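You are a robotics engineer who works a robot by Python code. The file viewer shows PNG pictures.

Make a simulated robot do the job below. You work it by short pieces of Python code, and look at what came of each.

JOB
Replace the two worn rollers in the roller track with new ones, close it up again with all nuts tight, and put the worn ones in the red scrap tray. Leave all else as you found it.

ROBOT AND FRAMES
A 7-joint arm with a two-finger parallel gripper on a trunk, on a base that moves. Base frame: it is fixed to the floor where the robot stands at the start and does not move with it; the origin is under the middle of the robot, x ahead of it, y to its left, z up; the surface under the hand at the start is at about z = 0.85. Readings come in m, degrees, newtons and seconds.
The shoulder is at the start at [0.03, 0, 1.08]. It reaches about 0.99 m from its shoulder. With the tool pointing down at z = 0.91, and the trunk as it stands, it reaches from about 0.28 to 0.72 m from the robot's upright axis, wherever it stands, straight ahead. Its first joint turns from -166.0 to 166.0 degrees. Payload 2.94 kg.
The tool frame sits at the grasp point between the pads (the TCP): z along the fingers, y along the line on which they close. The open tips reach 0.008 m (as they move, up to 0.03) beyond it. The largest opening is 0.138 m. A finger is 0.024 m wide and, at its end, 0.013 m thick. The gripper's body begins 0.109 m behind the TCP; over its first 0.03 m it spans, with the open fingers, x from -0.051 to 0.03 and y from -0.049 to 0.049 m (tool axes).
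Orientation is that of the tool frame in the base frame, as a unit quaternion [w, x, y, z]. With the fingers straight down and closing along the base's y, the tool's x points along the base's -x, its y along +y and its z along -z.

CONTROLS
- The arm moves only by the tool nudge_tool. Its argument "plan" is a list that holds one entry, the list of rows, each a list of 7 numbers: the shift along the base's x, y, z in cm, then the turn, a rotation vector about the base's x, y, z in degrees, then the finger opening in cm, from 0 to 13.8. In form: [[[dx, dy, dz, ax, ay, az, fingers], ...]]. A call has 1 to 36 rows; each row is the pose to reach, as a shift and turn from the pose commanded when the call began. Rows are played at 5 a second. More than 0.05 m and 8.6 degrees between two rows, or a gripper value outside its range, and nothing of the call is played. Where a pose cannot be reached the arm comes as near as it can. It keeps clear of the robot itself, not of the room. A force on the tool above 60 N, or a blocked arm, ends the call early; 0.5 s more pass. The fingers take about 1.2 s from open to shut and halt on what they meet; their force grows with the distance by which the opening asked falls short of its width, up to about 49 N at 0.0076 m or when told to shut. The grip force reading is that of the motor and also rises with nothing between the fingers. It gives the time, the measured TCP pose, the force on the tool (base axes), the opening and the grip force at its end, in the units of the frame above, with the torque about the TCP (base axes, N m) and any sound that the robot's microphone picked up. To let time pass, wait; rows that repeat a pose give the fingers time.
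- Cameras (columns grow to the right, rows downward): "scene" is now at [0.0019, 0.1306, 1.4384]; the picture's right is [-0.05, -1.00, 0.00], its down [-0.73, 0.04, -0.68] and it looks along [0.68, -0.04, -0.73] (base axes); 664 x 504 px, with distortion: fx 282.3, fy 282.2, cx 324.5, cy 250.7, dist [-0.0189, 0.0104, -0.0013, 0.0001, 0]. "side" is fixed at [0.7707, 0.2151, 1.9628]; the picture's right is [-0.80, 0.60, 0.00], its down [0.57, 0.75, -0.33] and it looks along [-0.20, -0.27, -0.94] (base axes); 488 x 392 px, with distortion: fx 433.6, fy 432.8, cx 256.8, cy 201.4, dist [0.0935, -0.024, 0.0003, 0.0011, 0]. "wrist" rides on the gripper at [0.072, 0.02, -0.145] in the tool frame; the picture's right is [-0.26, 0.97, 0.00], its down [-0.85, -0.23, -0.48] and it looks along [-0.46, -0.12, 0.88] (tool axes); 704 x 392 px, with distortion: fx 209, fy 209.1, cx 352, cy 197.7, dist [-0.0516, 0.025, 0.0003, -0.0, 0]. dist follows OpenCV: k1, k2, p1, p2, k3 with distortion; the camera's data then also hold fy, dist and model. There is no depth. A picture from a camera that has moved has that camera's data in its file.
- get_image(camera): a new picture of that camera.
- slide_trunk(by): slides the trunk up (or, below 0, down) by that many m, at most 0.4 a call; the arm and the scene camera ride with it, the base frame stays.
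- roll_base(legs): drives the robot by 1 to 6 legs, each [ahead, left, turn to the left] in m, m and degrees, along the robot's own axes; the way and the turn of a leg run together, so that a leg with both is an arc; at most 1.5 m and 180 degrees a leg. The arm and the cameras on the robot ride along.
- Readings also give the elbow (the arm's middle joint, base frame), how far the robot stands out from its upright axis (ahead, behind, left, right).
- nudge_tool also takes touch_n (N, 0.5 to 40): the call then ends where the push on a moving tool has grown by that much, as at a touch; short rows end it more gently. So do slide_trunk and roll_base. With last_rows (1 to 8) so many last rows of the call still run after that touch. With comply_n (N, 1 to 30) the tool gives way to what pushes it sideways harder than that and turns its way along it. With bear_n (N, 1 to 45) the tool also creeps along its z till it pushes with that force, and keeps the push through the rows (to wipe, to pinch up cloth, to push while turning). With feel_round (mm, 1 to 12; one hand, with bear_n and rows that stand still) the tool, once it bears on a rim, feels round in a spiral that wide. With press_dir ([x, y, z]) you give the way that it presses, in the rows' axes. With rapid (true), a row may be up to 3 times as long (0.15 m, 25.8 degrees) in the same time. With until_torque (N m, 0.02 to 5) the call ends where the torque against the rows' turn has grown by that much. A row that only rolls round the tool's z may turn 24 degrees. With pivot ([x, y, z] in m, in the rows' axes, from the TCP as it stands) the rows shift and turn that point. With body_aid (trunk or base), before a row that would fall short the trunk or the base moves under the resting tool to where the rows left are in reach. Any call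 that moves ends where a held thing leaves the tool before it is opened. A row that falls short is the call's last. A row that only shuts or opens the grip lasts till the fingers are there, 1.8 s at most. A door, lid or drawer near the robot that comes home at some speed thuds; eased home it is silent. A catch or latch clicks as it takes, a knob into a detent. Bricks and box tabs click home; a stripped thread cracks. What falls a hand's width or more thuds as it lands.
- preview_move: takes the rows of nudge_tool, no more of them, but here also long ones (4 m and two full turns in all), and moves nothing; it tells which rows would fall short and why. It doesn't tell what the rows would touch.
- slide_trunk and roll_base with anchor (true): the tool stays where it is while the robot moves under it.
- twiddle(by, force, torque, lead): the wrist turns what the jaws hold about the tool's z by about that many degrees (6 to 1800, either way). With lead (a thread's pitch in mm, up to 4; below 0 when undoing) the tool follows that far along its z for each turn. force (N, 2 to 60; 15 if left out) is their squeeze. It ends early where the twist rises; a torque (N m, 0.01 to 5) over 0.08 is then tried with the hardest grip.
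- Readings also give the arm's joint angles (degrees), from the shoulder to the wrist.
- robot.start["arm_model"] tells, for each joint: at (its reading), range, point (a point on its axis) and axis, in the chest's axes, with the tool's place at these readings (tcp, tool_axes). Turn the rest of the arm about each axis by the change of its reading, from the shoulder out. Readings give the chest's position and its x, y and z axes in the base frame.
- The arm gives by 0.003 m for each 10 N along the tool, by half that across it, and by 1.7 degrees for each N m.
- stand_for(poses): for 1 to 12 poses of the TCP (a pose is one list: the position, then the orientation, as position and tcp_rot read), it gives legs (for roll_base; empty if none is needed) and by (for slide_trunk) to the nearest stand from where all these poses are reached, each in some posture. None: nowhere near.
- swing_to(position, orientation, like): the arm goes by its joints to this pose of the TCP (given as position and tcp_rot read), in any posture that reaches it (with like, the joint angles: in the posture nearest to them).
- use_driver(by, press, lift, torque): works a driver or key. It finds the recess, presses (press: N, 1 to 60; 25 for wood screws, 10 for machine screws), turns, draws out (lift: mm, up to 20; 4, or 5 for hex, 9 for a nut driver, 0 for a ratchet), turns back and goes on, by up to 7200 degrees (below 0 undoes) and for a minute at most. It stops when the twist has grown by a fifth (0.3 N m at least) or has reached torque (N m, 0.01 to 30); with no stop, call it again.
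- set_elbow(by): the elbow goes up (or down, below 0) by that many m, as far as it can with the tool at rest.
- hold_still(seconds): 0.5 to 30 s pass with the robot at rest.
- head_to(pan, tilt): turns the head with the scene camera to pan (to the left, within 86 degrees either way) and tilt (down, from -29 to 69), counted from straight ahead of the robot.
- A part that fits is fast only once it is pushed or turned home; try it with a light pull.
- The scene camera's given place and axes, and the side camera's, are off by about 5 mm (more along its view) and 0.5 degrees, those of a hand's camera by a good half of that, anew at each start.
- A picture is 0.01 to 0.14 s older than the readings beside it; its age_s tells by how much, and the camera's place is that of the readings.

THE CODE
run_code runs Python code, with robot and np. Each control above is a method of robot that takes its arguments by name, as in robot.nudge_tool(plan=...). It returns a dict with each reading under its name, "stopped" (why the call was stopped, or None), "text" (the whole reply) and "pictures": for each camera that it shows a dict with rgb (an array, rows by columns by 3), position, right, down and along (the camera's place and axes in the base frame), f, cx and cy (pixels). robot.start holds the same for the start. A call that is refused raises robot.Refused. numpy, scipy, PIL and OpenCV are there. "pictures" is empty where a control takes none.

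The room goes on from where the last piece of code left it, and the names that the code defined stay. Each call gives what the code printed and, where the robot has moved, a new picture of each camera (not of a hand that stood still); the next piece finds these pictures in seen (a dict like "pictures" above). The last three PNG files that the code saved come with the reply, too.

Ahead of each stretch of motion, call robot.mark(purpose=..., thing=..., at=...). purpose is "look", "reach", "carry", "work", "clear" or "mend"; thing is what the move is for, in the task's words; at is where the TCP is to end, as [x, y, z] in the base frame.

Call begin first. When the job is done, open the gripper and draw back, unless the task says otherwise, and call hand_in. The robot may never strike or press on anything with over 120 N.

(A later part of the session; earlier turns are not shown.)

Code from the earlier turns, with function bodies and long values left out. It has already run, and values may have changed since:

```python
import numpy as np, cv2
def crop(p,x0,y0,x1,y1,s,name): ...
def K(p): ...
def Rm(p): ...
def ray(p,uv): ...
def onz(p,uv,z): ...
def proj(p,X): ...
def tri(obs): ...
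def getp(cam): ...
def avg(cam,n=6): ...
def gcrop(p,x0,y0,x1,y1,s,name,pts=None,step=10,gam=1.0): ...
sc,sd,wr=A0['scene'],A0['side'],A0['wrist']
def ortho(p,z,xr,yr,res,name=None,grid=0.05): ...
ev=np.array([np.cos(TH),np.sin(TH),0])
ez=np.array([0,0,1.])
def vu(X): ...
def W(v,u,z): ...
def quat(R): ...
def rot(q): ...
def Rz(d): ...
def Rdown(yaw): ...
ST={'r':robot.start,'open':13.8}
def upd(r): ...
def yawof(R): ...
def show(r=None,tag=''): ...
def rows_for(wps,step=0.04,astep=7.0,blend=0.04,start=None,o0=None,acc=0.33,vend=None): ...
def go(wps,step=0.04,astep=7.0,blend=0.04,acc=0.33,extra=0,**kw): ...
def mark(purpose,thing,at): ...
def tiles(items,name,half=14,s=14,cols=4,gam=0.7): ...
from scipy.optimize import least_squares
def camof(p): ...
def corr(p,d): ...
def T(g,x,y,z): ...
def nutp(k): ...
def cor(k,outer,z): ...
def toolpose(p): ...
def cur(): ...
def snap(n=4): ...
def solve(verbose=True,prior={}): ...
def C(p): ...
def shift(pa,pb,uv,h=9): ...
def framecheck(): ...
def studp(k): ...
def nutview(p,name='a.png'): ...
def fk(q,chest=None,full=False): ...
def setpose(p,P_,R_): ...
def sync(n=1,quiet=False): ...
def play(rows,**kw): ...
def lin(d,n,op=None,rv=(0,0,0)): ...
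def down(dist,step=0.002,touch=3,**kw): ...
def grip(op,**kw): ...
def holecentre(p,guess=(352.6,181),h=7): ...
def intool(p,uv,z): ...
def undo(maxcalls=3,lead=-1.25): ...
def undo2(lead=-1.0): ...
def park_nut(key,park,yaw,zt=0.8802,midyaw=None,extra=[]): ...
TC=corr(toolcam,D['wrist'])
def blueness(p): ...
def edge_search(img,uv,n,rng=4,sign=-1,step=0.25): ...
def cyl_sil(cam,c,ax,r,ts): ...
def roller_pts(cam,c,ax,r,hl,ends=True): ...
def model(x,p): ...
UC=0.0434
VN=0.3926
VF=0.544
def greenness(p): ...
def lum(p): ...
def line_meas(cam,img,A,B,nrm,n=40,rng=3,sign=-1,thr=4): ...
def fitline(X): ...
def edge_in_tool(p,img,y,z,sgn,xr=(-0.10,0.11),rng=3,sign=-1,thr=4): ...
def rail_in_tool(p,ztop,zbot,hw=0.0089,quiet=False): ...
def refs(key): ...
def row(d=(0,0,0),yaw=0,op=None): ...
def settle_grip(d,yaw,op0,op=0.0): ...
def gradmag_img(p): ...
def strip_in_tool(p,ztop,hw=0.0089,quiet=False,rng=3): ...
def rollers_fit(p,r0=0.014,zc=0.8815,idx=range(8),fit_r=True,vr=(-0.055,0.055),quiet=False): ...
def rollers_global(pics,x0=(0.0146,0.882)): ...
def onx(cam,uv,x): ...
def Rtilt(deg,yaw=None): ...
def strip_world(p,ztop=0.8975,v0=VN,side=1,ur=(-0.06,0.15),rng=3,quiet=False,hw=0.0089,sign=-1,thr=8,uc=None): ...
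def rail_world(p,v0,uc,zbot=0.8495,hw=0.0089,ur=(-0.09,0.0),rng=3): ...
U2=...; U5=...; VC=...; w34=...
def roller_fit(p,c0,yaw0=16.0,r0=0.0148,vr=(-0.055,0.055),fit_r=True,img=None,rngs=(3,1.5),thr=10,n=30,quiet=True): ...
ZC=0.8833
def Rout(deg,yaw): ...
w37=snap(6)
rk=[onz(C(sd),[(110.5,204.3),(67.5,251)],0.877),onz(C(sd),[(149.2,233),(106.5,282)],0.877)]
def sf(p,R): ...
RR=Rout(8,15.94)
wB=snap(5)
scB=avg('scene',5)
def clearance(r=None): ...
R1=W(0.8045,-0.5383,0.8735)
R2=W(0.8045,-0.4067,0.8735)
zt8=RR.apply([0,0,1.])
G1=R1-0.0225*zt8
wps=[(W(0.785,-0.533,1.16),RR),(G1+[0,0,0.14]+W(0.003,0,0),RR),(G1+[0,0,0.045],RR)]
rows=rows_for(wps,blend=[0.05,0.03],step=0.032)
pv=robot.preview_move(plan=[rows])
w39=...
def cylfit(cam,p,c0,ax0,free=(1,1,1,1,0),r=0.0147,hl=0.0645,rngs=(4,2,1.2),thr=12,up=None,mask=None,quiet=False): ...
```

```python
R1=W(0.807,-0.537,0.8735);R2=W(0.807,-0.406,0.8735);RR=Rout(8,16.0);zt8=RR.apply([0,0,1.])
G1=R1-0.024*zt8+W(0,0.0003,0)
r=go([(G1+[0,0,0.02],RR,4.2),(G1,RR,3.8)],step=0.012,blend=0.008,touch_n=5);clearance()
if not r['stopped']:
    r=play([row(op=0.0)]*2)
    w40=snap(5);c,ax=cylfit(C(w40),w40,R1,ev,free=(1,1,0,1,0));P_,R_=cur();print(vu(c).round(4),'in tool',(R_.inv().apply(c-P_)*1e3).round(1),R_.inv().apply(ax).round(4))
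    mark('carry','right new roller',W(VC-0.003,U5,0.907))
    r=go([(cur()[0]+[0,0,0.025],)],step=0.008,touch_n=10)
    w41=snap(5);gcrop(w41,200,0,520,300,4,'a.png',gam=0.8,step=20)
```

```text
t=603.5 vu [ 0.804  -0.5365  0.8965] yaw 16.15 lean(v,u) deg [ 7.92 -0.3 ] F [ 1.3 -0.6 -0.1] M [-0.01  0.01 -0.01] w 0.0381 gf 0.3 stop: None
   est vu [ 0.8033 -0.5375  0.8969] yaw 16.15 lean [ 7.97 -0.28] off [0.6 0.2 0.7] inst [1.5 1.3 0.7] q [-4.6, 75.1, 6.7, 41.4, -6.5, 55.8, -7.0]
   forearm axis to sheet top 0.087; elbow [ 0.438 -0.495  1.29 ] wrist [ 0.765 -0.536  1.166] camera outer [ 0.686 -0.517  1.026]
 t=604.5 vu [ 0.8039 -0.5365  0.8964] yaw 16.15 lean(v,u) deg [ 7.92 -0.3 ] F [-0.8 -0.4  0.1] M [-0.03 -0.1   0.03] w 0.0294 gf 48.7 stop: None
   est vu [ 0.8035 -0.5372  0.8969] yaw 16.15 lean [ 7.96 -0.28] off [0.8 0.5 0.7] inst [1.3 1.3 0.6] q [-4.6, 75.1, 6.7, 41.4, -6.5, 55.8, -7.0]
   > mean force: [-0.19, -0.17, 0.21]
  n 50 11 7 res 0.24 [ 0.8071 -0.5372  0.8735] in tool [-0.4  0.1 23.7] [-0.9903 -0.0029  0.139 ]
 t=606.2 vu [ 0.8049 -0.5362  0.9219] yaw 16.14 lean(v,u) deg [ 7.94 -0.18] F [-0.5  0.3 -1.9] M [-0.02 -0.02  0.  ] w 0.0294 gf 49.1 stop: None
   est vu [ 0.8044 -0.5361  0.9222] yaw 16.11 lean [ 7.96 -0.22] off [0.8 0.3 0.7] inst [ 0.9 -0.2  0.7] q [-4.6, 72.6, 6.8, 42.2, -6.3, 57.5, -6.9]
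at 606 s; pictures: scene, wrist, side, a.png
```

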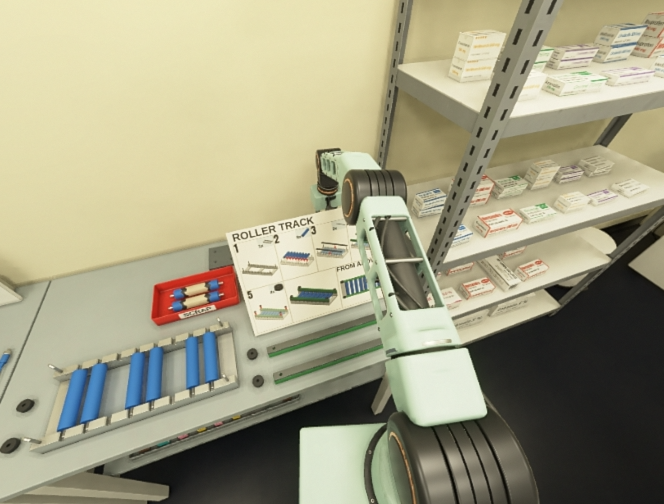

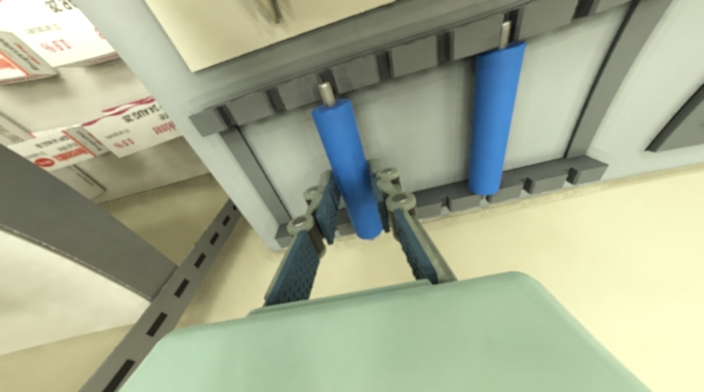

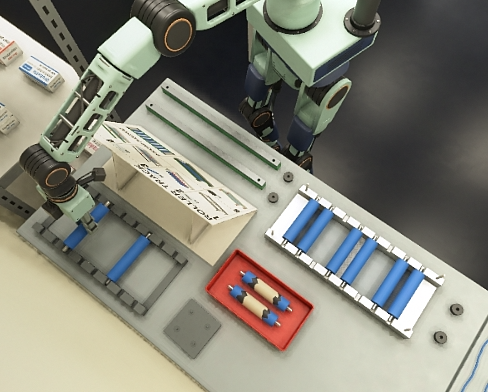

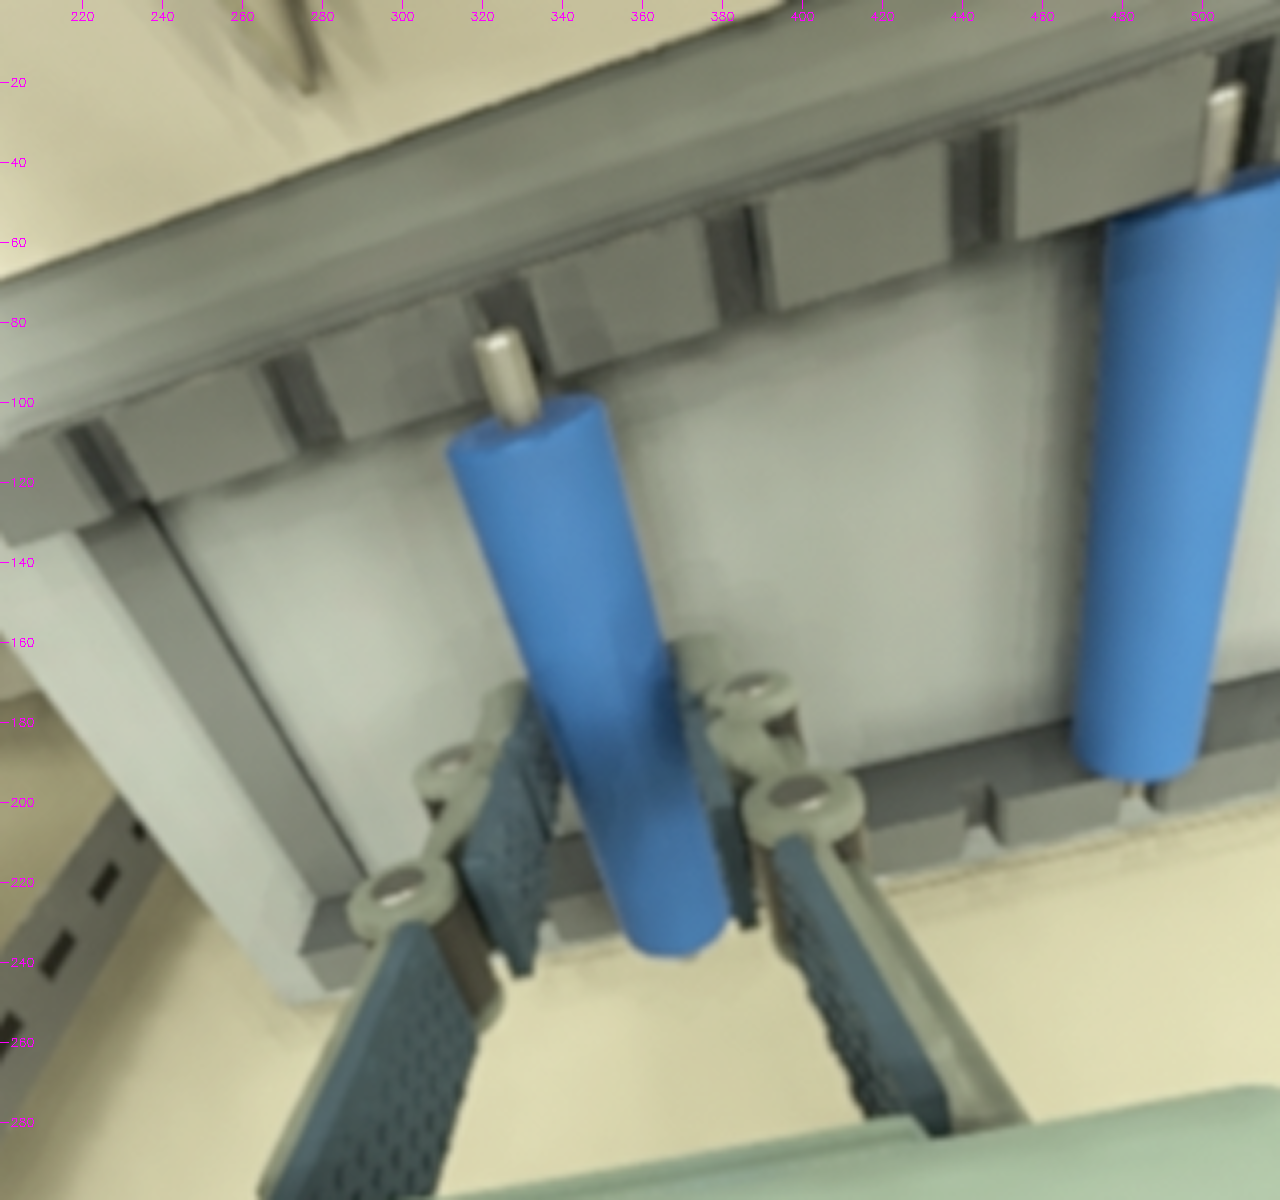

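```python
def inhand(p):
    c,ax=cylfit(TC,p,np.array([0,0,0.024]),np.array([-0.9903,0,0.139]),free=(1,1,0,1,0),up=np.array([0,0,-1.]));print('in hand',(c*1e3).round(2),ax.round(4));return c,ax
inhand(w40);inhand(w41)
P_,R_=cur()
T5=W(0.468,U5-0.0005,0.8828)-0.024*zt8
wps=[(W(0.805,-0.536,1.07),),(W(0.775,-0.52,1.205),),(W(0.62,-0.19,1.195),RR),(T5+[0,0,0.11],),(T5+[0,0,0.032],)]
rows=rows_for(wps,blend=[0.05,0.04,0.1,0.05],step=0.04);pv=robot.preview_move(plan=[rows]);print(len(rows),pv['text'][:300])
if 'every row' in pv['text']:
    play(rows)
    w42=snap(6);gcrop(w42,200,0,520,300,4,'a.png',gam=0.8,step=20)
    ch,axh=inhand(w42);P_,R_=cur();print('held',vu(P_+R_.apply(ch)).round(4),vu(R_.apply(axh)).round(4))
    for i in (3,4,6,7):
        c,ax=cylfit(C(w42),w42,W(0.468,UC+(i-3.5)*.044,0.8828),ev,free=(1,1,0,1,0));print(i,vu(c).round(4),'du %.2f'%((vu(c)[1]-UC-(i-3.5)*.044)*1e3),'yaw %.2f'%np.degrees(np.arctan2(ax[1],ax[0])))
```

```text
n 50 10 10 res 0.21 in hand [-0.44  0.   24.06] [-0.9903 -0.0036  0.139 ]
  n 52 3 12 res 0.24 in hand [8.100e-01 1.000e-02 2.389e+01] [-0.9903 -0.0025  0.139 ]
31 every row is in reach
 t=612.9 vu [0.4649 0.1082 0.9382] yaw 16.00 lean(v,u) deg [7.76 0.18] F [-0.   0.6 -2.5] M [-0.02 -0.    0.02] w 0.0294 gf 49.0 stop: None
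   est vu [0.4662 0.1081 0.9381] yaw 16.01 lean [7.81 0.2 ] off [0.6 0.6 0.6] inst [-0.2  1.4  0.5] q [-68.9, 60.0, 8.9, 65.5, -18.2, 51.7, 68.0]
  n 47 1 12 res 0.18 in hand [8.300e-01 1.000e-02 2.388e+01] [-9.903e-01  7.000e-04  1.390e-01]
held [0.4687 0.1082 0.9144] [ 1.      0.0013 -0.0027]
  n 43 8 1 res 0.14 3 [0.4687 0.021  0.8828] du -0.36 yaw 15.77
  n 36 10 4 res 0.17 4 [0.4682 0.0648 0.8828] du -0.61 yaw 16.08
  n 46 13 0 res 0.13 6 [0.4687 0.152  0.8828] du -1.42 yaw 16.00
  n 60 13 11 res 0.15 7 [0.4689 0.1956 0.8828] du -1.85 yaw 16.10
at 613 s; pictures: scene, wrist, side, a.png
```

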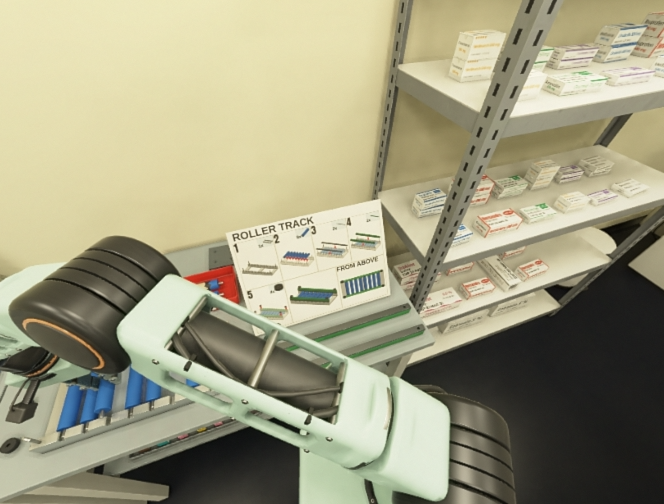

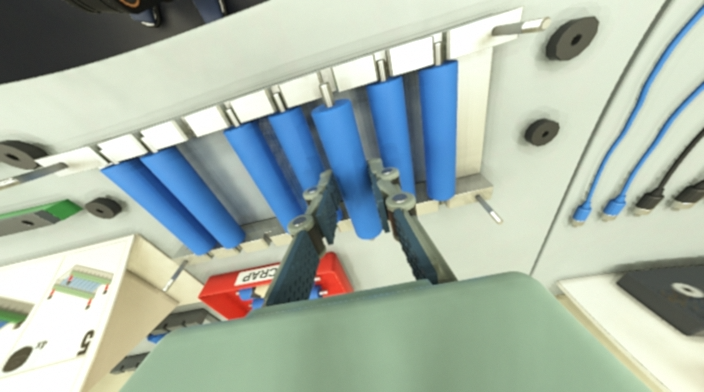

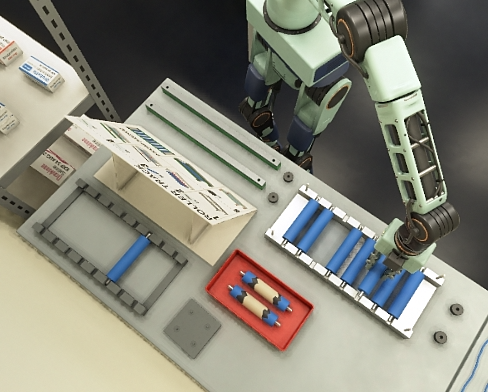

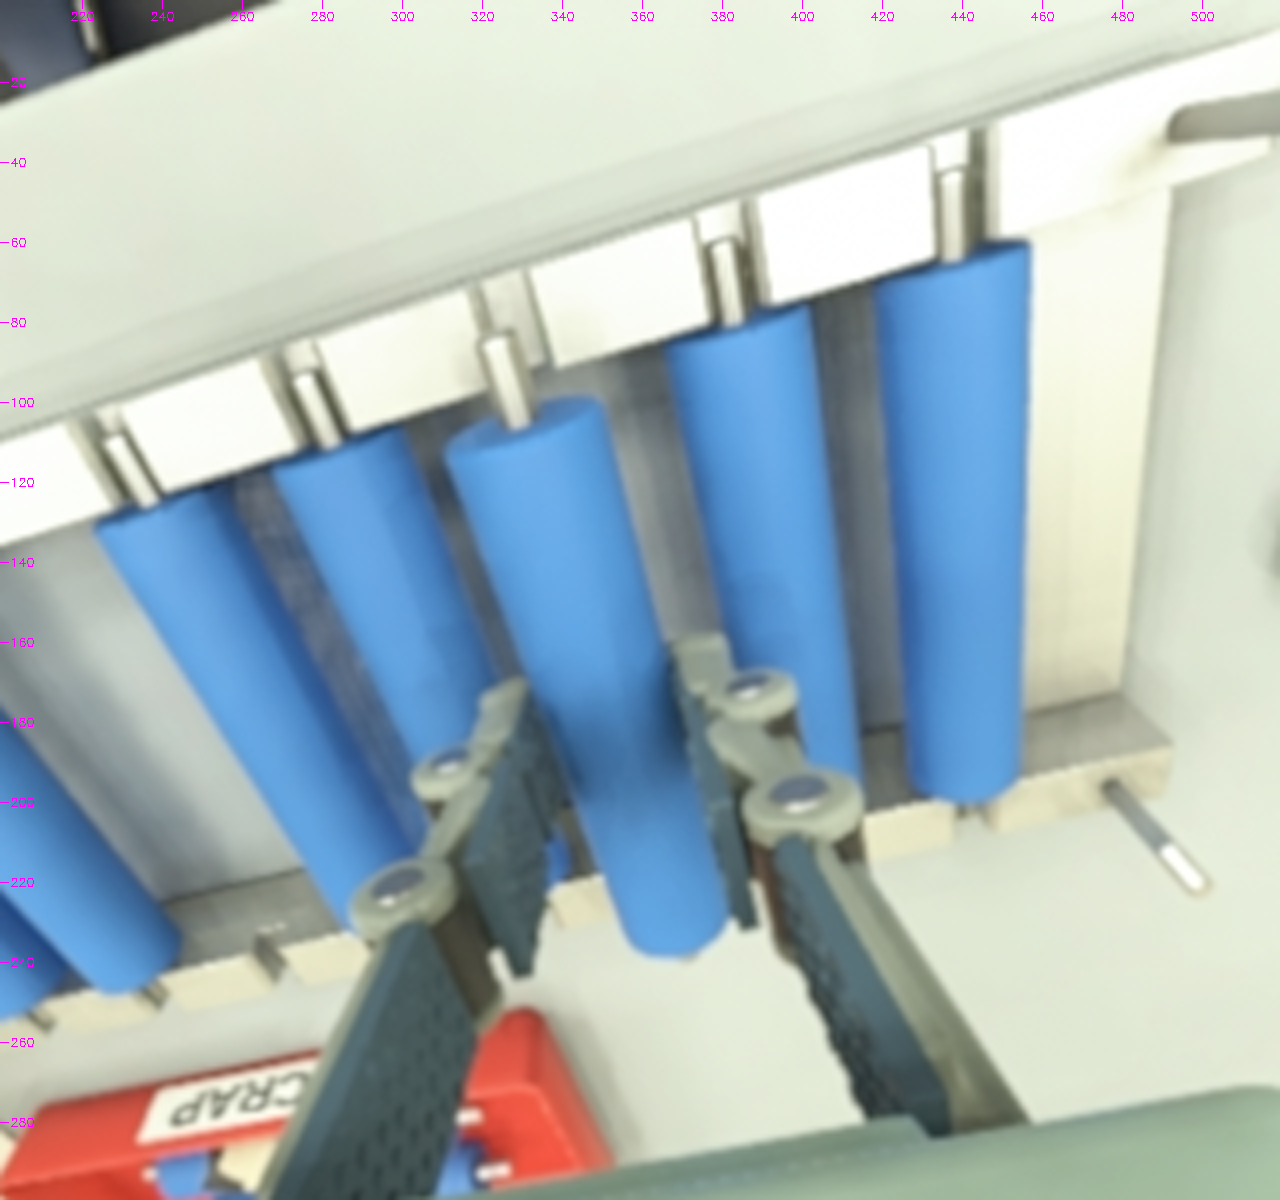

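```python
def cylfit(cam,p,c0,ax0,free=(1,1,1,1,0),r=0.0147,hl=0.0645,rngs=(4,2,1.2),thr=12,up=None,low=False,ends=(1,1),quiet=False,ret=False):
    col=p['rgb'].astype(float);B=col[...,2]-col[...,0];up=ez if up is None else up
    ax0=ax0/np.linalg.norm(ax0);side=np.cross(up,ax0);side/=np.linalg.norm(side);up2=np.cross(ax0,side)
    def geo(x):
        ax=ax0+x[3]*side+x[4]*up2;ax/=np.linalg.norm(ax);return c0+x[0]*ax0+x[1]*side+x[2]*up2,ax
    def f(x):
        c,ax=geo(x);X,Nn=cyl_sil(cam,c,ax,r,np.linspace(-hl+.004,hl-.004,30));sd_=np.cross(up2,ax);d=np.array(cam['position'])-c;a0=np.arctan2(d@sd_,d@up2)
        for sg in(-1,1):
            an=a0+np.radians(np.r_[np.linspace(-65,-24,7),np.linspace(24,65,7)])+(np.pi if (low and sg<0) else 0)
            X=np.vstack([X,c+sg*hl*ax+r*(np.outer(np.cos(an),up2)+np.outer(np.sin(an),sd_))]);Nn=np.vstack([Nn,np.tile(sg*ax,(14,1))])
        return X,Nn
    x=np.zeros(5);sig=np.where(np.array(free)>0,[.02,.02,.01,.1,.05],1e-6)
    for rng in rngs:
        X,Nn=f(x);uv=proj(cam,X);nn=proj(cam,X+1e-4*Nn)-uv;nn/=np.linalg.norm(nn,axis=1)[:,None]
        s,b,k=edge_search(B,uv,nn,rng);ok=k&(b>thr)&(uv[:,0]>5)&(uv[:,0]<699)&(uv[:,1]>5)&(uv[:,1]<387)
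        ok[60:74]&=bool(ends[0]);ok[74:]&=bool(ends[1])
        m=uv+s[:,None]*nn
        sol=least_squares(lambda x:np.r_[((proj(cam,f(x)[0])-m)*nn).sum(1)[ok],0.3*x/sig],x,x_scale=1e-3,loss='cauchy',f_scale=0.3);x=sol.x
    c,ax=geo(x)
    if not quiet: print('  n',ok[:60].sum(),ok[60:74].sum(),ok[74:].sum(),'res %.2f'%np.median(np.abs(sol.fun[:-5])),end=' ')
    return (c,ax,proj(cam,f(x)[0])) if ret else (c,ax)
def inhand(p,**kw):
    c,ax,uv=cylfit(TC,p,np.array([0,0,0.024]),np.array([-0.9903,0,0.139]),up=np.array([0,0,-1.]),low=True,ret=True,**kw);print('in hand',(c*1e3).round(2),ax.round(4));return c,ax,uv
for p in (w41,w42):
    inhand(p,free=(1,1,0,1,0),ends=(1,0));inhand(p,free=(1,1,0,1,0),ends=(0,1));ch,axh,uv=inhand(p,free=(1,1,1,1,0))
gcrop(w42,290,70,400,250,7,'a.png',gam=0.8,pts=uv)
# inner edge of the near wall and of the far wall
for zf in (0.8895,0.888):
    cam=C(w42)
    for nm,v0,sg in(('near',VN+0.009,1),('far',VF-0.009,-1)):
        L=[]
        for i in (3.5,4.5,5.5,6.5,7.6):
            u0=UC+(i-3.5)*0.044;uv,ok,s,b=line_meas(cam,lum(w42),W(v0,u0-0.005,zf),W(v0,u0+0.005,zf),sg*ev,n=8,rng=3,thr=15)
            if ok.sum()>3: L.append(round(float(np.median(vu(onz(cam,uv[ok],zf))[:,0])),4))
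        print(zf,nm,L)
```

```text
n 48 14 0 res 0.22 in hand [-1.24  0.07 24.17] [-0.9903 -0.0015  0.139 ]
  n 52 0 11 res 0.24 in hand [ 0.62 -0.05 23.91] [-0.9903 -0.0036  0.139 ]
  n 53 14 12 res 0.15 in hand [-1.31 -0.27 26.31] [-0.9903 -0.0043  0.139 ]
  n 49 14 0 res 0.17 in hand [-1.2  -0.22 24.17] [-0.9903 -0.0049  0.139 ]
  n 47 0 12 res 0.17 in hand [8.900e-01 2.000e-02 2.388e+01] [-9.903e-01  8.000e-04  1.390e-01]
  n 52 14 11 res 0.19 in hand [-1.28 -0.46 26.48] [-0.9903 -0.0053  0.139 ]
0.8895 near [0.4033, 0.4031, 0.4031, 0.4033]
0.8895 far [0.5352, 0.5355, 0.5356]
0.888 near [0.4035, 0.4034, 0.4034]
0.888 far [0.5365, 0.5368, 0.5369]
at 613 s; pictures: a.png
```

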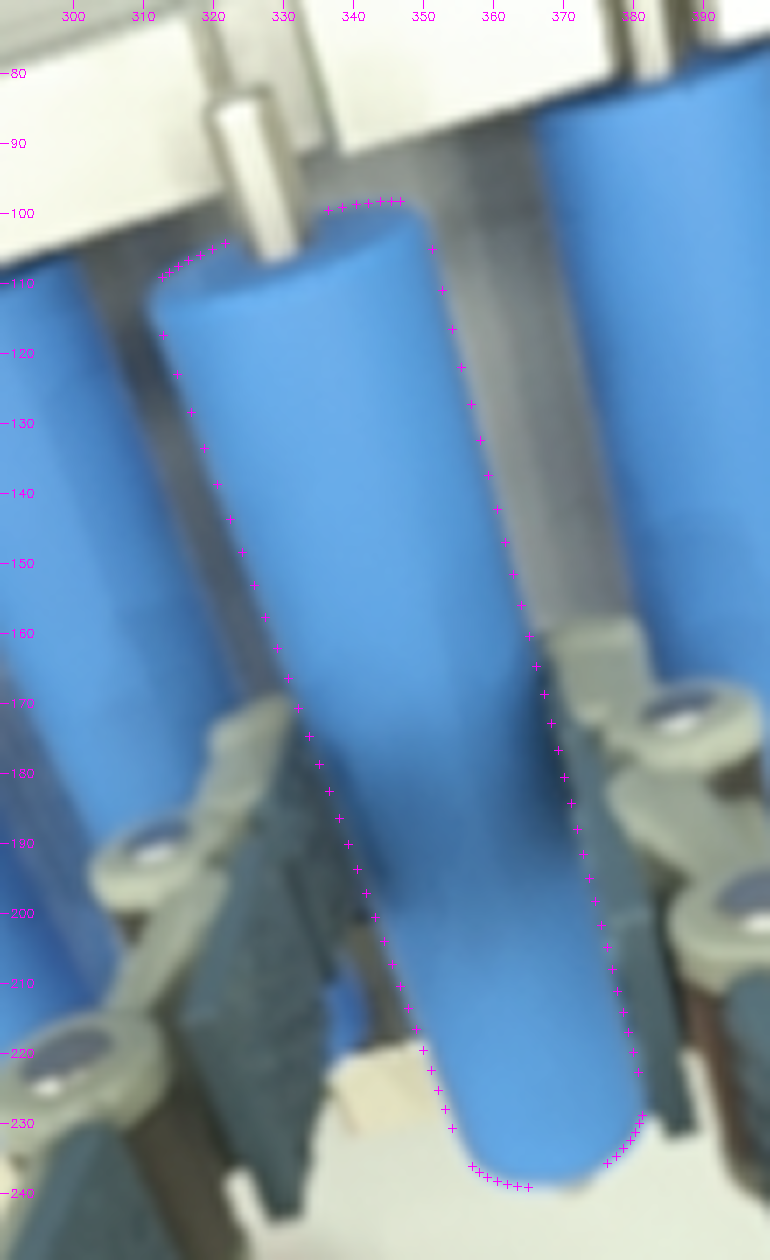

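```python
dv=W(-0.0011,0.0001,0)
rows=[row(dv*0.5+[0,0,-0.003]),row(dv+[0,0,-0.008])]+[row(dv+[0,0,-z]) for z in (0.013,0.017,0.020,0.023,0.026,0.028,0.030,0.0315,0.033,0.0345,0.036,0.0375)]
r=play(rows,touch_n=4)
w43=snap(6);gcrop(w43,260,50,440,260,6,'a.png',gam=0.8)
for i in (4,5,6):
    c,ax=cylfit(C(w43),w43,W(0.468,UC+(i-3.5)*.044,0.8828),ev,free=(1,1,0,1,0),ends=(1,0));print(i,vu(c).round(4),'du %.2f'%((vu(c)[1]-UC-(i-3.5)*.044)*1e3),'yaw %.2f'%np.degrees(np.arctan2(ax[1],ax[0])))
```

```text
t=616.0 vu [0.4644 0.1091 0.9066] yaw 16.12 lean(v,u) deg [8.1  0.14] F [-2.   0.   0.1] M [-0.05 -0.11 -0.02] w 0.0294 gf 48.2 stop: stopped in row 13: the force on the tool changed by as much as was asked; the commanded pose now lies on the row's line, as far along as the tool got
   est vu [0.4645 0.1088 0.9073] yaw 16.12 lean [8.05 0.2 ] off [0.6 0.8 0.6] inst [0.5 1.4 0.3] q [-69.5, 62.9, 8.2, 65.2, -18.6, 49.0, 68.7]
  n 38 6 0 res 0.16 4 [0.4686 0.0651 0.8828] du -0.29 yaw 16.24
  n 52 6 0 res 0.16 5 [0.4672 0.1086 0.8828] du -0.77 yaw 15.89
  n 45 14 0 res 0.13 6 [0.4683 0.1525 0.8828] du -0.94 yaw 16.07
at 616 s; pictures: scene, wrist, side, a.png
```

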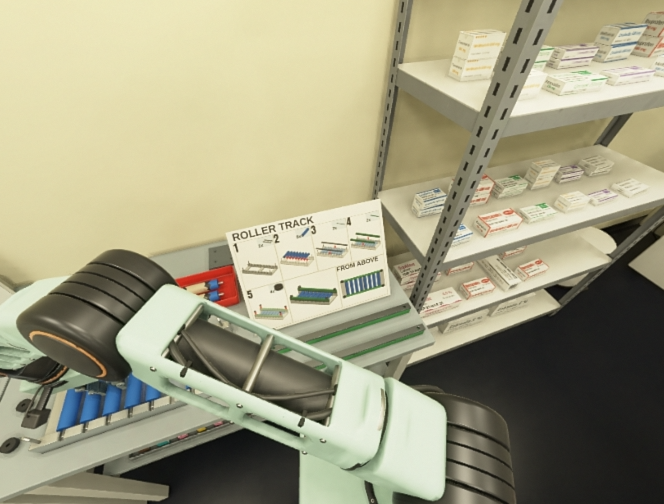

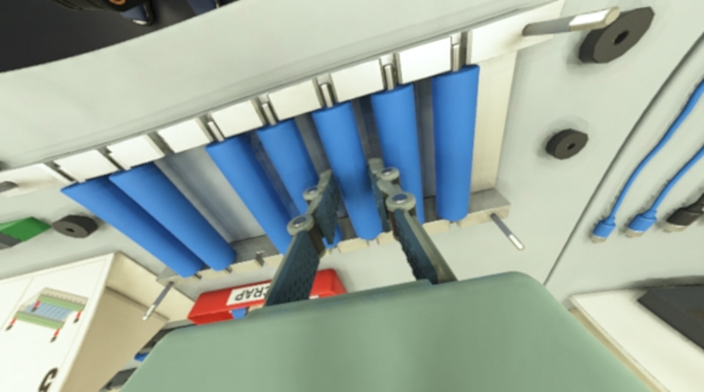

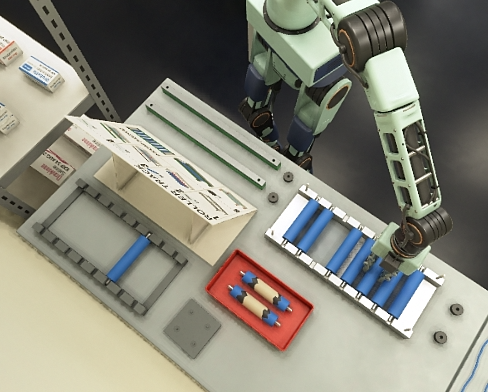

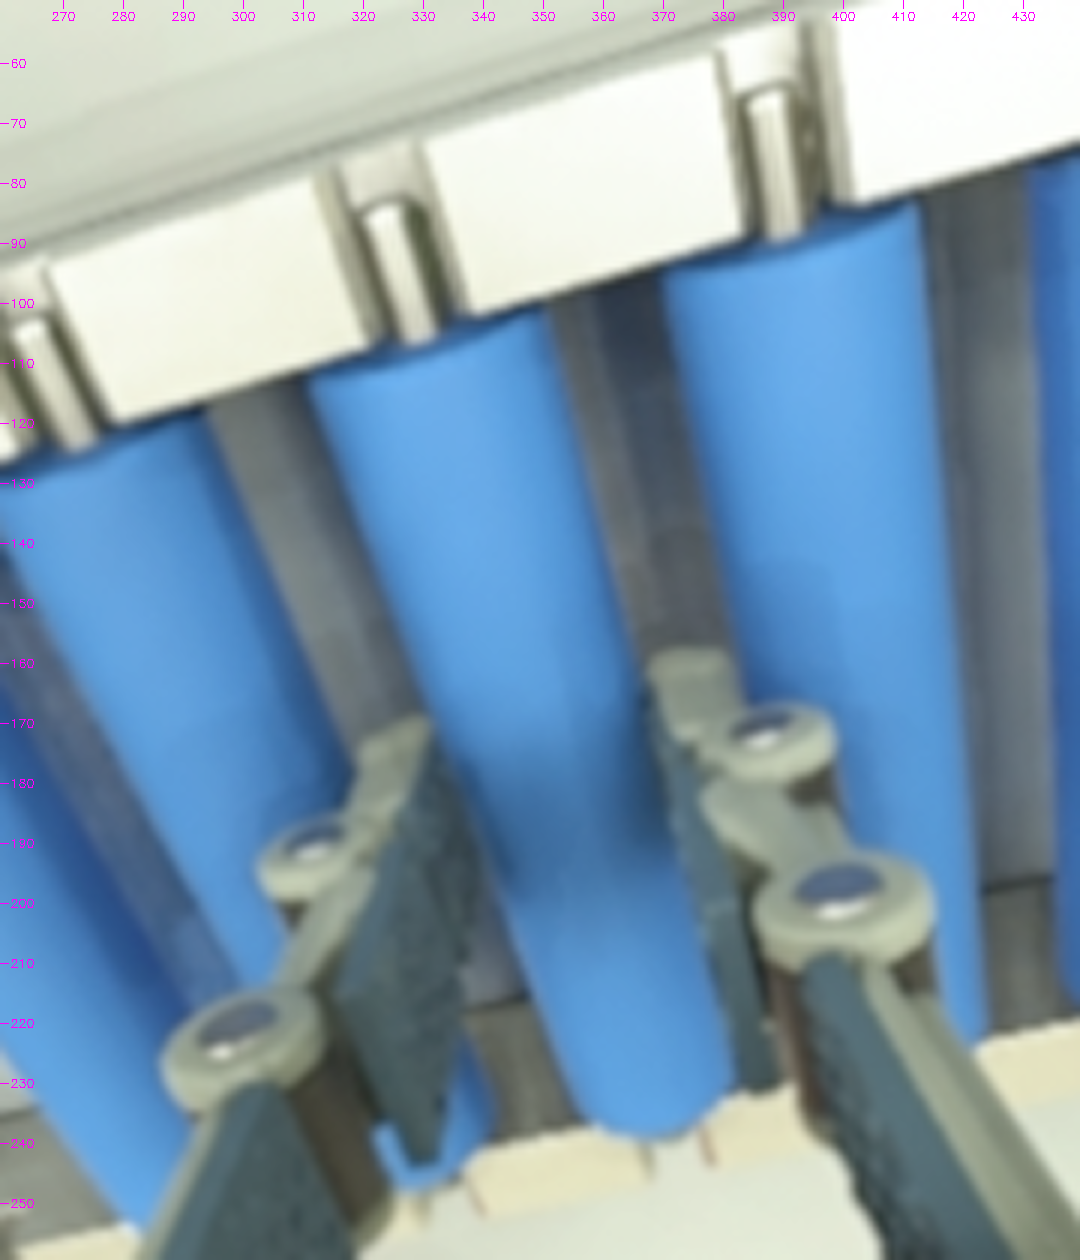

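```python
mark('clear','right new roller',cur()[0]+[0,0,0.04])
r=grip(3.15)
r=go([(cur()[0]+[0,0,0.032],)],step=0.008,touch_n=8)
w44=snap(5)
for i in (4,5,6):
    c,ax=cylfit(C(w44),w44,W(0.468,UC+(i-3.5)*.044,0.8828),ev,free=(1,1,1,1,0));print(i,vu(c).round(4),'du %.2f'%((vu(c)[1]-UC-(i-3.5)*.044)*1e3),'yaw %.2f'%np.degrees(np.arctan2(ax[1],ax[0])))
gcrop(w44,200,0,520,300,4,'a.png',gam=0.8,step=20)
if not r['stopped']:
    G2=R2-0.0235*zt8+W(0,0.0003,0);P_,R_=cur()
    mark('reach','left new roller',G2)
    wps=[(P_+[0,0,0.07],RR,3.2),(W(0.61,-0.17,1.19),RR,4.6),(W(0.785,-0.40,1.19),),(G2+[0,0,0.15]+W(0.002,0,0),),(G2+[0,0,0.035],RR,4.4)]
    rows=rows_for(wps,blend=[0.04,0.08,0.04,0.04],step=0.04);pv=robot.preview_move(plan=[rows]);print(len(rows),pv['text'][:300])
    if 'every row' in pv['text']:
        play(rows);clearance()
        w45=snap(6);gcrop(w45,200,0,520,300,4,'b.png',gam=0.8,step=20)
        c,ax=cylfit(C(w45),w45,R2,ev,free=(1,1,1,1,0));print(vu(c).round(4),'yaw %.2f'%np.degrees(np.arctan2(ax[1],ax[0])))
```

```text
t=616.7 vu [0.4645 0.1091 0.9067] yaw 16.12 lean(v,u) deg [8.1  0.14] F [0.7 0.2 0.6] M [ 0.    0.01 -0.02] w 0.031 gf 0.1 stop: None
   est vu [0.4646 0.1093 0.9073] yaw 16.06 lean [8.07 0.25] off [0.5 0.8 0.5] inst [0.3 1.  0.3] q [-69.5, 62.9, 8.2, 65.2, -18.6, 48.9, 68.8]
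   > mean force: [-0.12, -0.13, 0.53]
 t=618.7 vu [0.4616 0.1074 0.9378] yaw 16.12 lean(v,u) deg [8.1  0.14] F [-0.3 -0.2  0. ] M [ 0.01 -0.03  0.01] w 0.0316 gf 0.0 stop: None
   est vu [0.4637 0.1087 0.9385] yaw 16.03 lean [8.02 0.27] off [-0.   0.8  0.4] inst [-1.5  0.9 -0.1] q [-69.3, 59.7, 8.5, 66.0, -18.0, 51.3, 68.2]
  n 36 10 4 res 0.17 4 [0.4676 0.0654 0.8827] du -0.00 yaw 16.09
  n 59 10 10 res 0.11 5 [0.4673 0.1092 0.8831] du -0.23 yaw 15.95
  n 44 12 0 res 0.11 6 [0.4676 0.1527 0.8836] du -0.70 yaw 15.96
27 every row is in reach
 t=624.6 vu [ 0.8031 -0.4044  0.9316] yaw 16.03 lean(v,u) deg [ 7.94 -0.19] F [ 0.  -0.3  1.1] M [0.   0.04 0.03] w 0.0442 gf 0.1 stop: None
   est vu [ 0.8037 -0.4047  0.9322] yaw 16.05 lean [ 8.02 -0.29] off [-0.3  1.   0.2] inst [-1.   1.4 -0.2] q [-15.7, 69.0, 6.0, 47.5, -7.4, 55.7, 5.2]
   forearm axis to sheet top 0.121; elbow [ 0.438 -0.427  1.326] wrist [ 0.766 -0.404  1.201] camera outer [ 0.688 -0.385  1.062]
  n 60 14 11 res 0.17 [ 0.8079 -0.4051  0.873 ] yaw 15.99
at 625 s; pictures: scene, wrist, side, a.png, b.png
```

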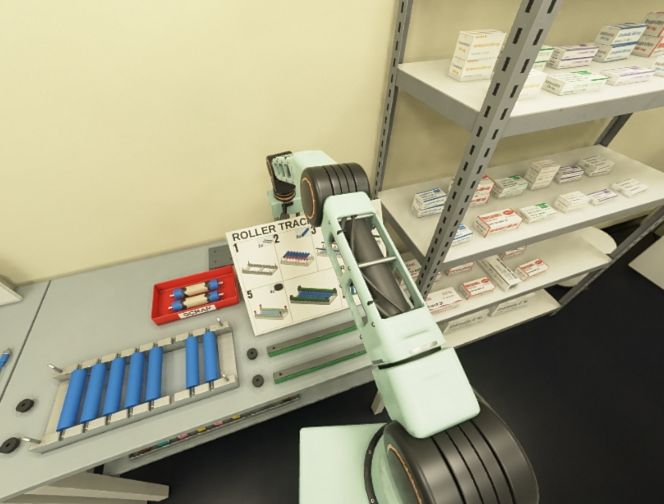

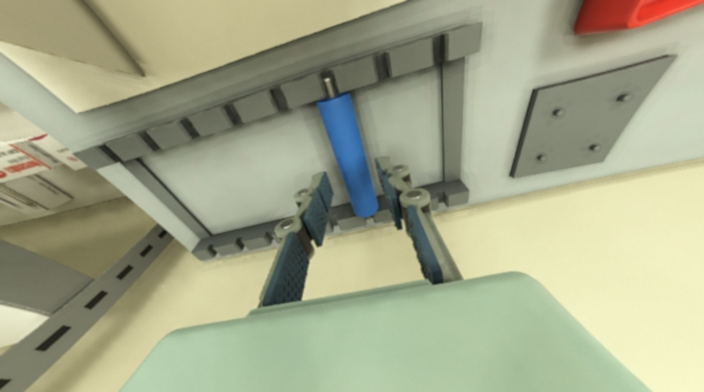

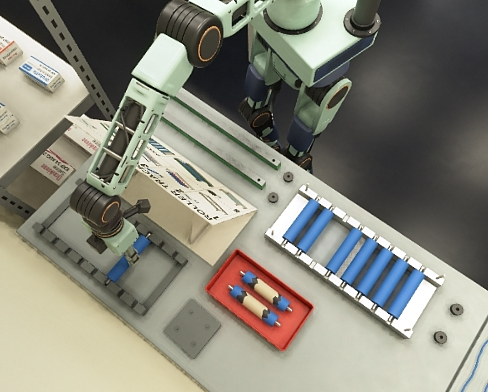

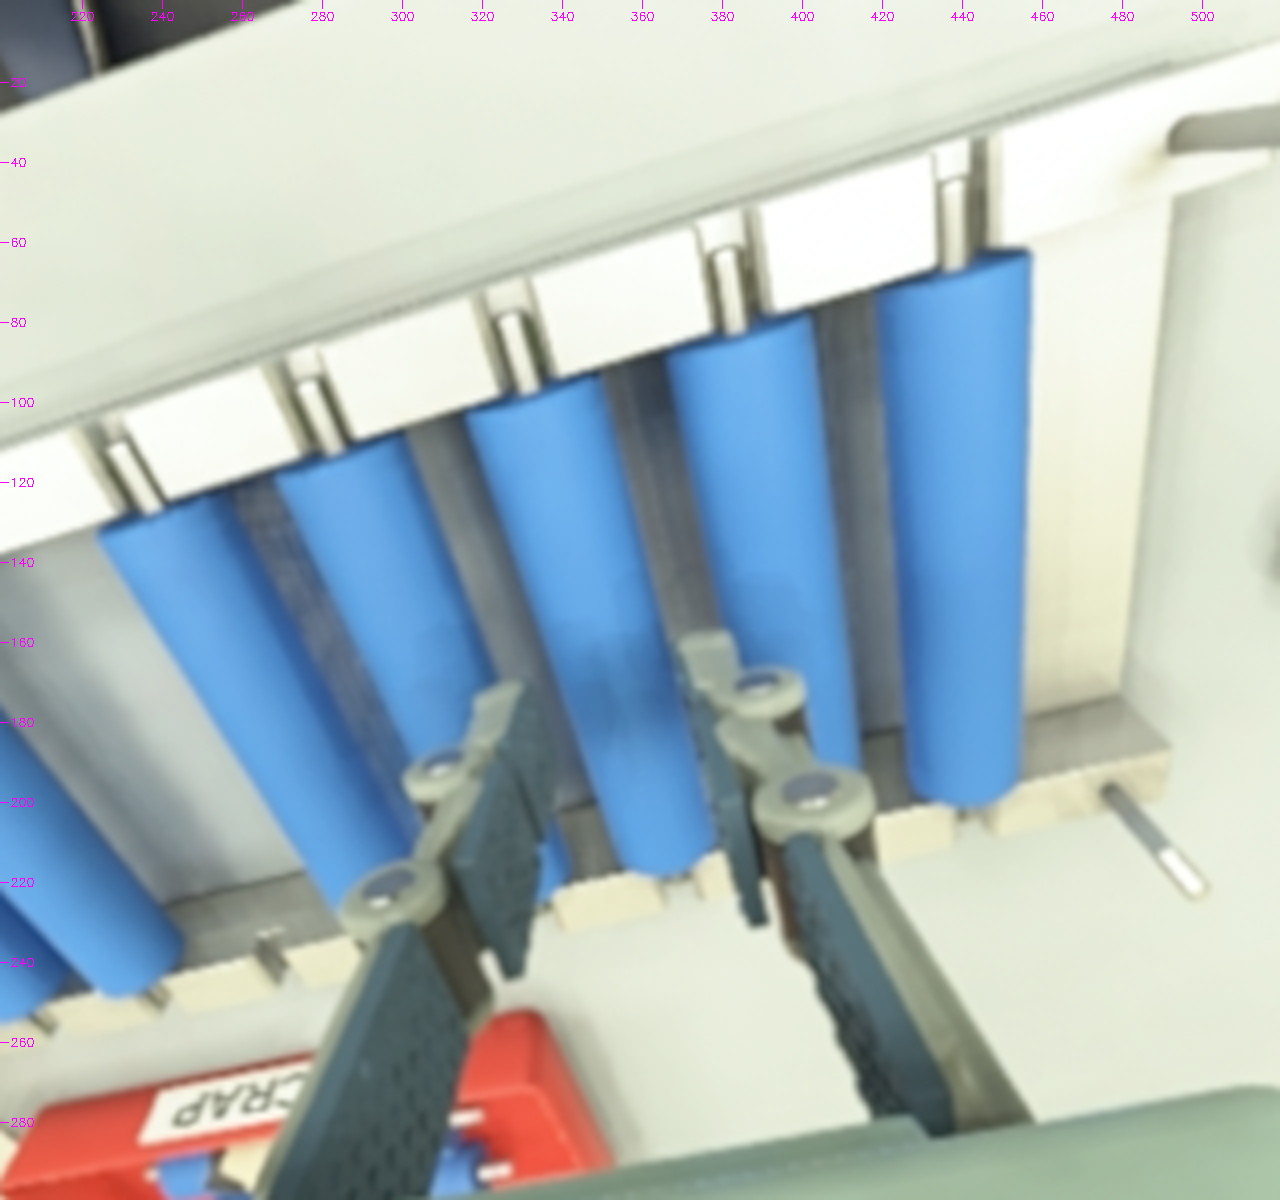

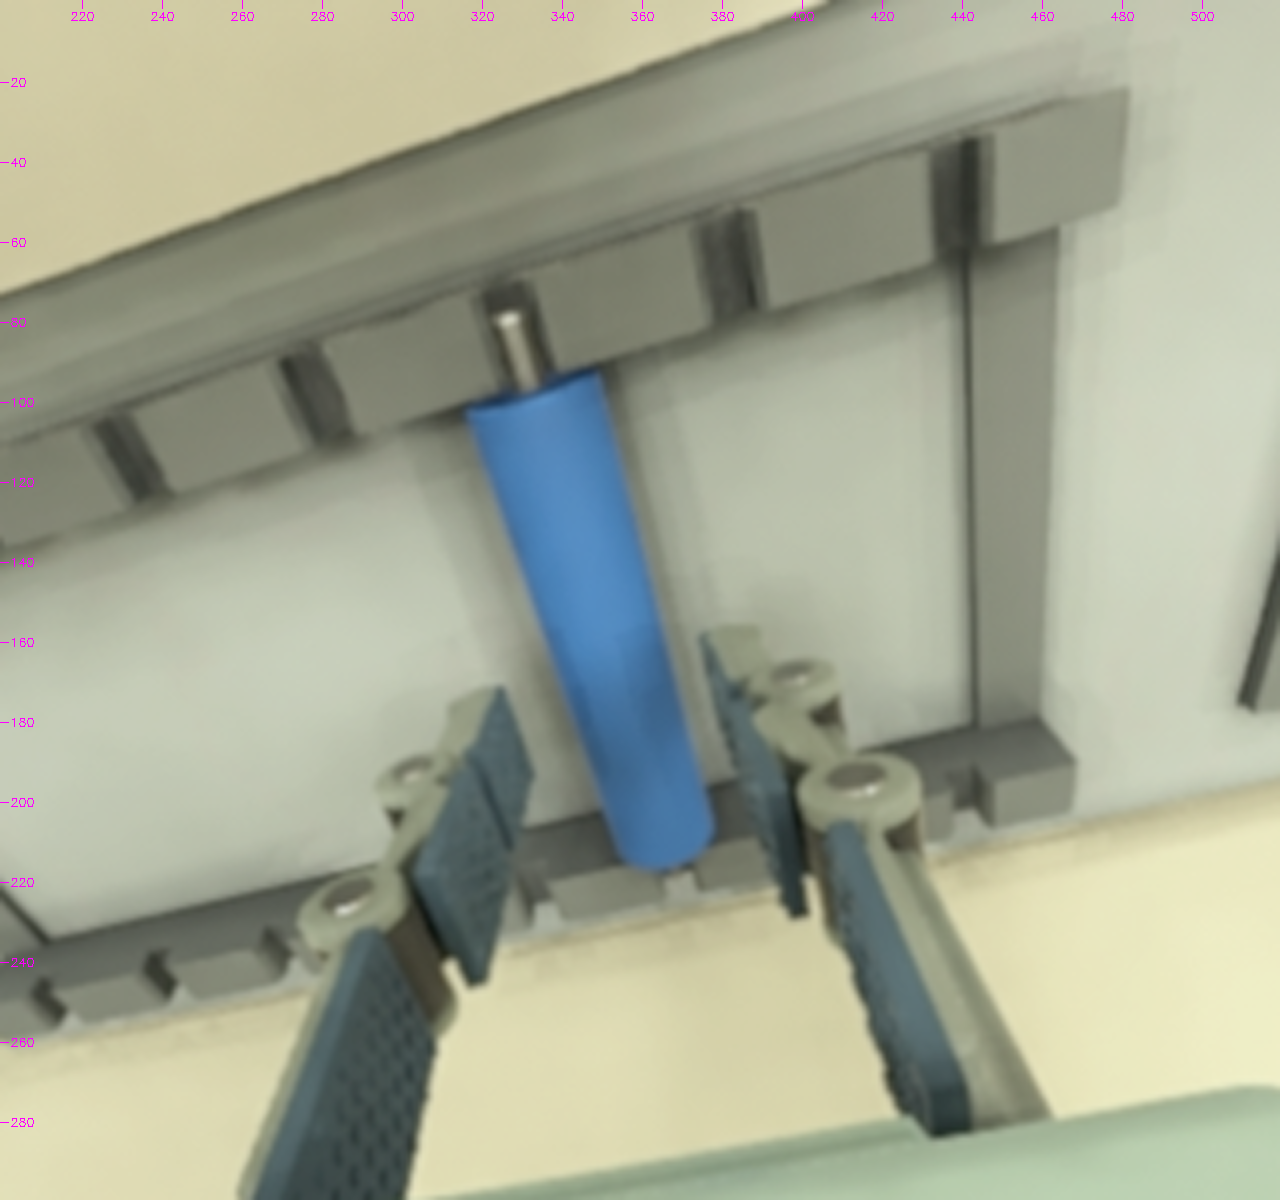

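```python
G2=W(0.8079,-0.4051,0.8732)-0.0237*zt8+W(0,0.0002,0)
r=go([(G2+[0,0,0.015],RR,4.0),(G2,RR,3.8)],step=0.012,blend=0.008,touch_n=5);clearance()
if not r['stopped']:
    r=play([row(op=0.0)]*2)
    mark('carry','left new roller',W(VC-0.003,U2,0.907))
    r=go([(cur()[0]+[0,0,0.025],)],step=0.008,touch_n=10)
    w46=snap(5);ch,axh,_=inhand(w46,free=(1,1,0,1,0),ends=(1,0))
    if not r['stopped'] and r['width']>0.027:
        P_,R_=cur();T2=W(0.4685,U2,0.8828)-0.024*zt8
        wps=[(P_+[0,0,0.15],),(W(0.775,-0.39,1.205),),(W(0.61,-0.18,1.195),RR),(T2+[0,0,0.13],),(T2+[0,0,0.032],)]
        rows=rows_for(wps,blend=[0.05,0.04,0.06,0.05],step=0.04);pv=robot.preview_move(plan=[rows]);print(len(rows),pv['text'][:300])
        if 'every row' in pv['text']:
            play(rows)
            w47=snap(6);gcrop(w47,200,0,520,300,4,'a.png',gam=0.8,step=20)
def slotcheck(p,idx):
    ch,axh,_=inhand(p,free=(1,1,0,1,0),ends=(1,0));P_,R_=p['tcp'];hc=vu(P_+R_.apply(ch));print('held',hc.round(4),vu(R_.apply(axh)).round(4));us=[]
    for i in (idx-1,idx+1):
        c,ax=cylfit(C(p),p,W(0.468,UC+(i-3.5)*.044,0.8828),ev,free=(1,1,0,1,0));us.append(vu(c)[1]);print(i,vu(c).round(4),'yaw %.2f'%np.degrees(np.arctan2(ax[1],ax[0])))
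    cam=C(p);L=[]
    for i in (idx-1.5,idx-.5,idx+.5,idx+1.5):
        u0=UC+(i-3.5)*0.044;uv,ok,s,b=line_meas(cam,lum(p),W(VN+.009,u0-0.005,.8895),W(VN+.009,u0+0.005,.8895),ev,n=8,rng=3,thr=15)
        if ok.sum()>3: L.append(float(np.median(vu(onz(cam,uv[ok],.8895))[:,0])))
    print('wall',np.round(L,4),'near gap %.1f mm'%((hc[0]-0.0645-np.mean(L))*1e3),'lateral miss %.1f mm'%((hc[1]-np.mean(us))*1e3))
slotcheck(w42,5);slotcheck(w47,2)
```

```text
t=626.5 vu [ 0.8048 -0.4055  0.8955] yaw 16.13 lean(v,u) deg [7.97 0.04] F [ 0.5 -0.4  1. ] M [0.   0.01 0.02] w 0.038 gf 0.1 stop: None
   est vu [ 0.8038 -0.4066  0.8958] yaw 16.09 lean [ 7.91 -0.06] off [0.1 1.3 0.2] inst [1.1 2.2 0. ] q [-15.5, 72.9, 6.0, 45.8, -7.4, 53.7, 4.8]
   forearm axis to sheet top 0.091; elbow [ 0.443 -0.428  1.302] wrist [ 0.766 -0.407  1.165] camera outer [ 0.688 -0.388  1.026]
 t=627.5 vu [ 0.8041 -0.4052  0.8966] yaw 16.13 lean(v,u) deg [7.97 0.04] F [-0.5  1.8  0.5] M [ 0.05 -0.05  0.01] w 0.0291 gf 49.0 stop: None
   est vu [ 0.8043 -0.4051  0.8963] yaw 16.13 lean [7.96 0.05] off [0.2 1.3 0.1] inst [ 0.4  1.1 -0. ] q [-15.5, 72.8, 6.1, 45.9, -7.3, 53.6, 4.7]
   > mean force: [-0.52, 0.98, 0.02]
 t=629.3 vu [ 0.8047 -0.4071  0.9215] yaw 16.13 lean(v,u) deg [7.97 0.04] F [-0.2  0.3 -0.3] M [0.   0.   0.01] w 0.0291 gf 48.6 stop: None
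   est vu [ 0.8048 -0.4068  0.9214] yaw 16.08 lean [ 7.96 -0.02] off [0.2 1.1 0.2] inst [0.4 0.8 0.6] q [-15.4, 70.3, 6.1, 46.7, -7.2, 55.3, 4.7]
  n 49 14 0 res 0.20 in hand [-0.68  0.04 24.1 ] [-0.9903 -0.0017  0.139 ]
26 every row is in reach
 t=634.9 vu [ 0.4644 -0.0223  0.9381] yaw 16.13 lean(v,u) deg [7.97 0.04] F [ 0.2 -0.3 -2.3] M [0.03 0.   0.01] w 0.0291 gf 48.9 stop: None
   est vu [ 0.4655 -0.0208  0.9385] yaw 16.09 lean [8.   0.02] off [0.1 1.  0.3] inst [-0.4  0.7  0.4] q [-61.1, 45.7, 7.1, 95.2, -19.5, 35.6, 65.3]
  n 49 14 0 res 0.17 in hand [-1.2  -0.22 24.17] [-0.9903 -0.0049  0.139 ]
held [0.4707 0.108  0.9144] [ 1.     -0.0043 -0.0027]
  n 36 10 4 res 0.17 4 [0.4682 0.0648 0.8828] yaw 16.04
  n 46 14 0 res 0.13 6 [0.4686 0.152  0.8828] yaw 15.99
wall [0.4033 0.4031 0.4031 0.4033] near gap 3.0 mm lateral miss -0.4 mm
  n 51 14 0 res 0.13 in hand [-7.800e-01 -1.000e-02  2.411e+01] [-0.9903 -0.0013  0.139 ]
held [ 0.4696 -0.0208  0.9147] [1.e+00 3.e-04 6.e-04]
  n 35 8 3 res 0.12 1 [ 0.4678 -0.0663  0.8828] yaw 15.89
  n 44 12 0 res 0.09 3 [0.4677 0.0211 0.8828] yaw 16.02
wall [0.4024 0.4024 0.4024 0.4025] near gap 2.7 mm lateral miss 1.9 mm
at 635 s; pictures: scene, wrist, side, a.png
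```

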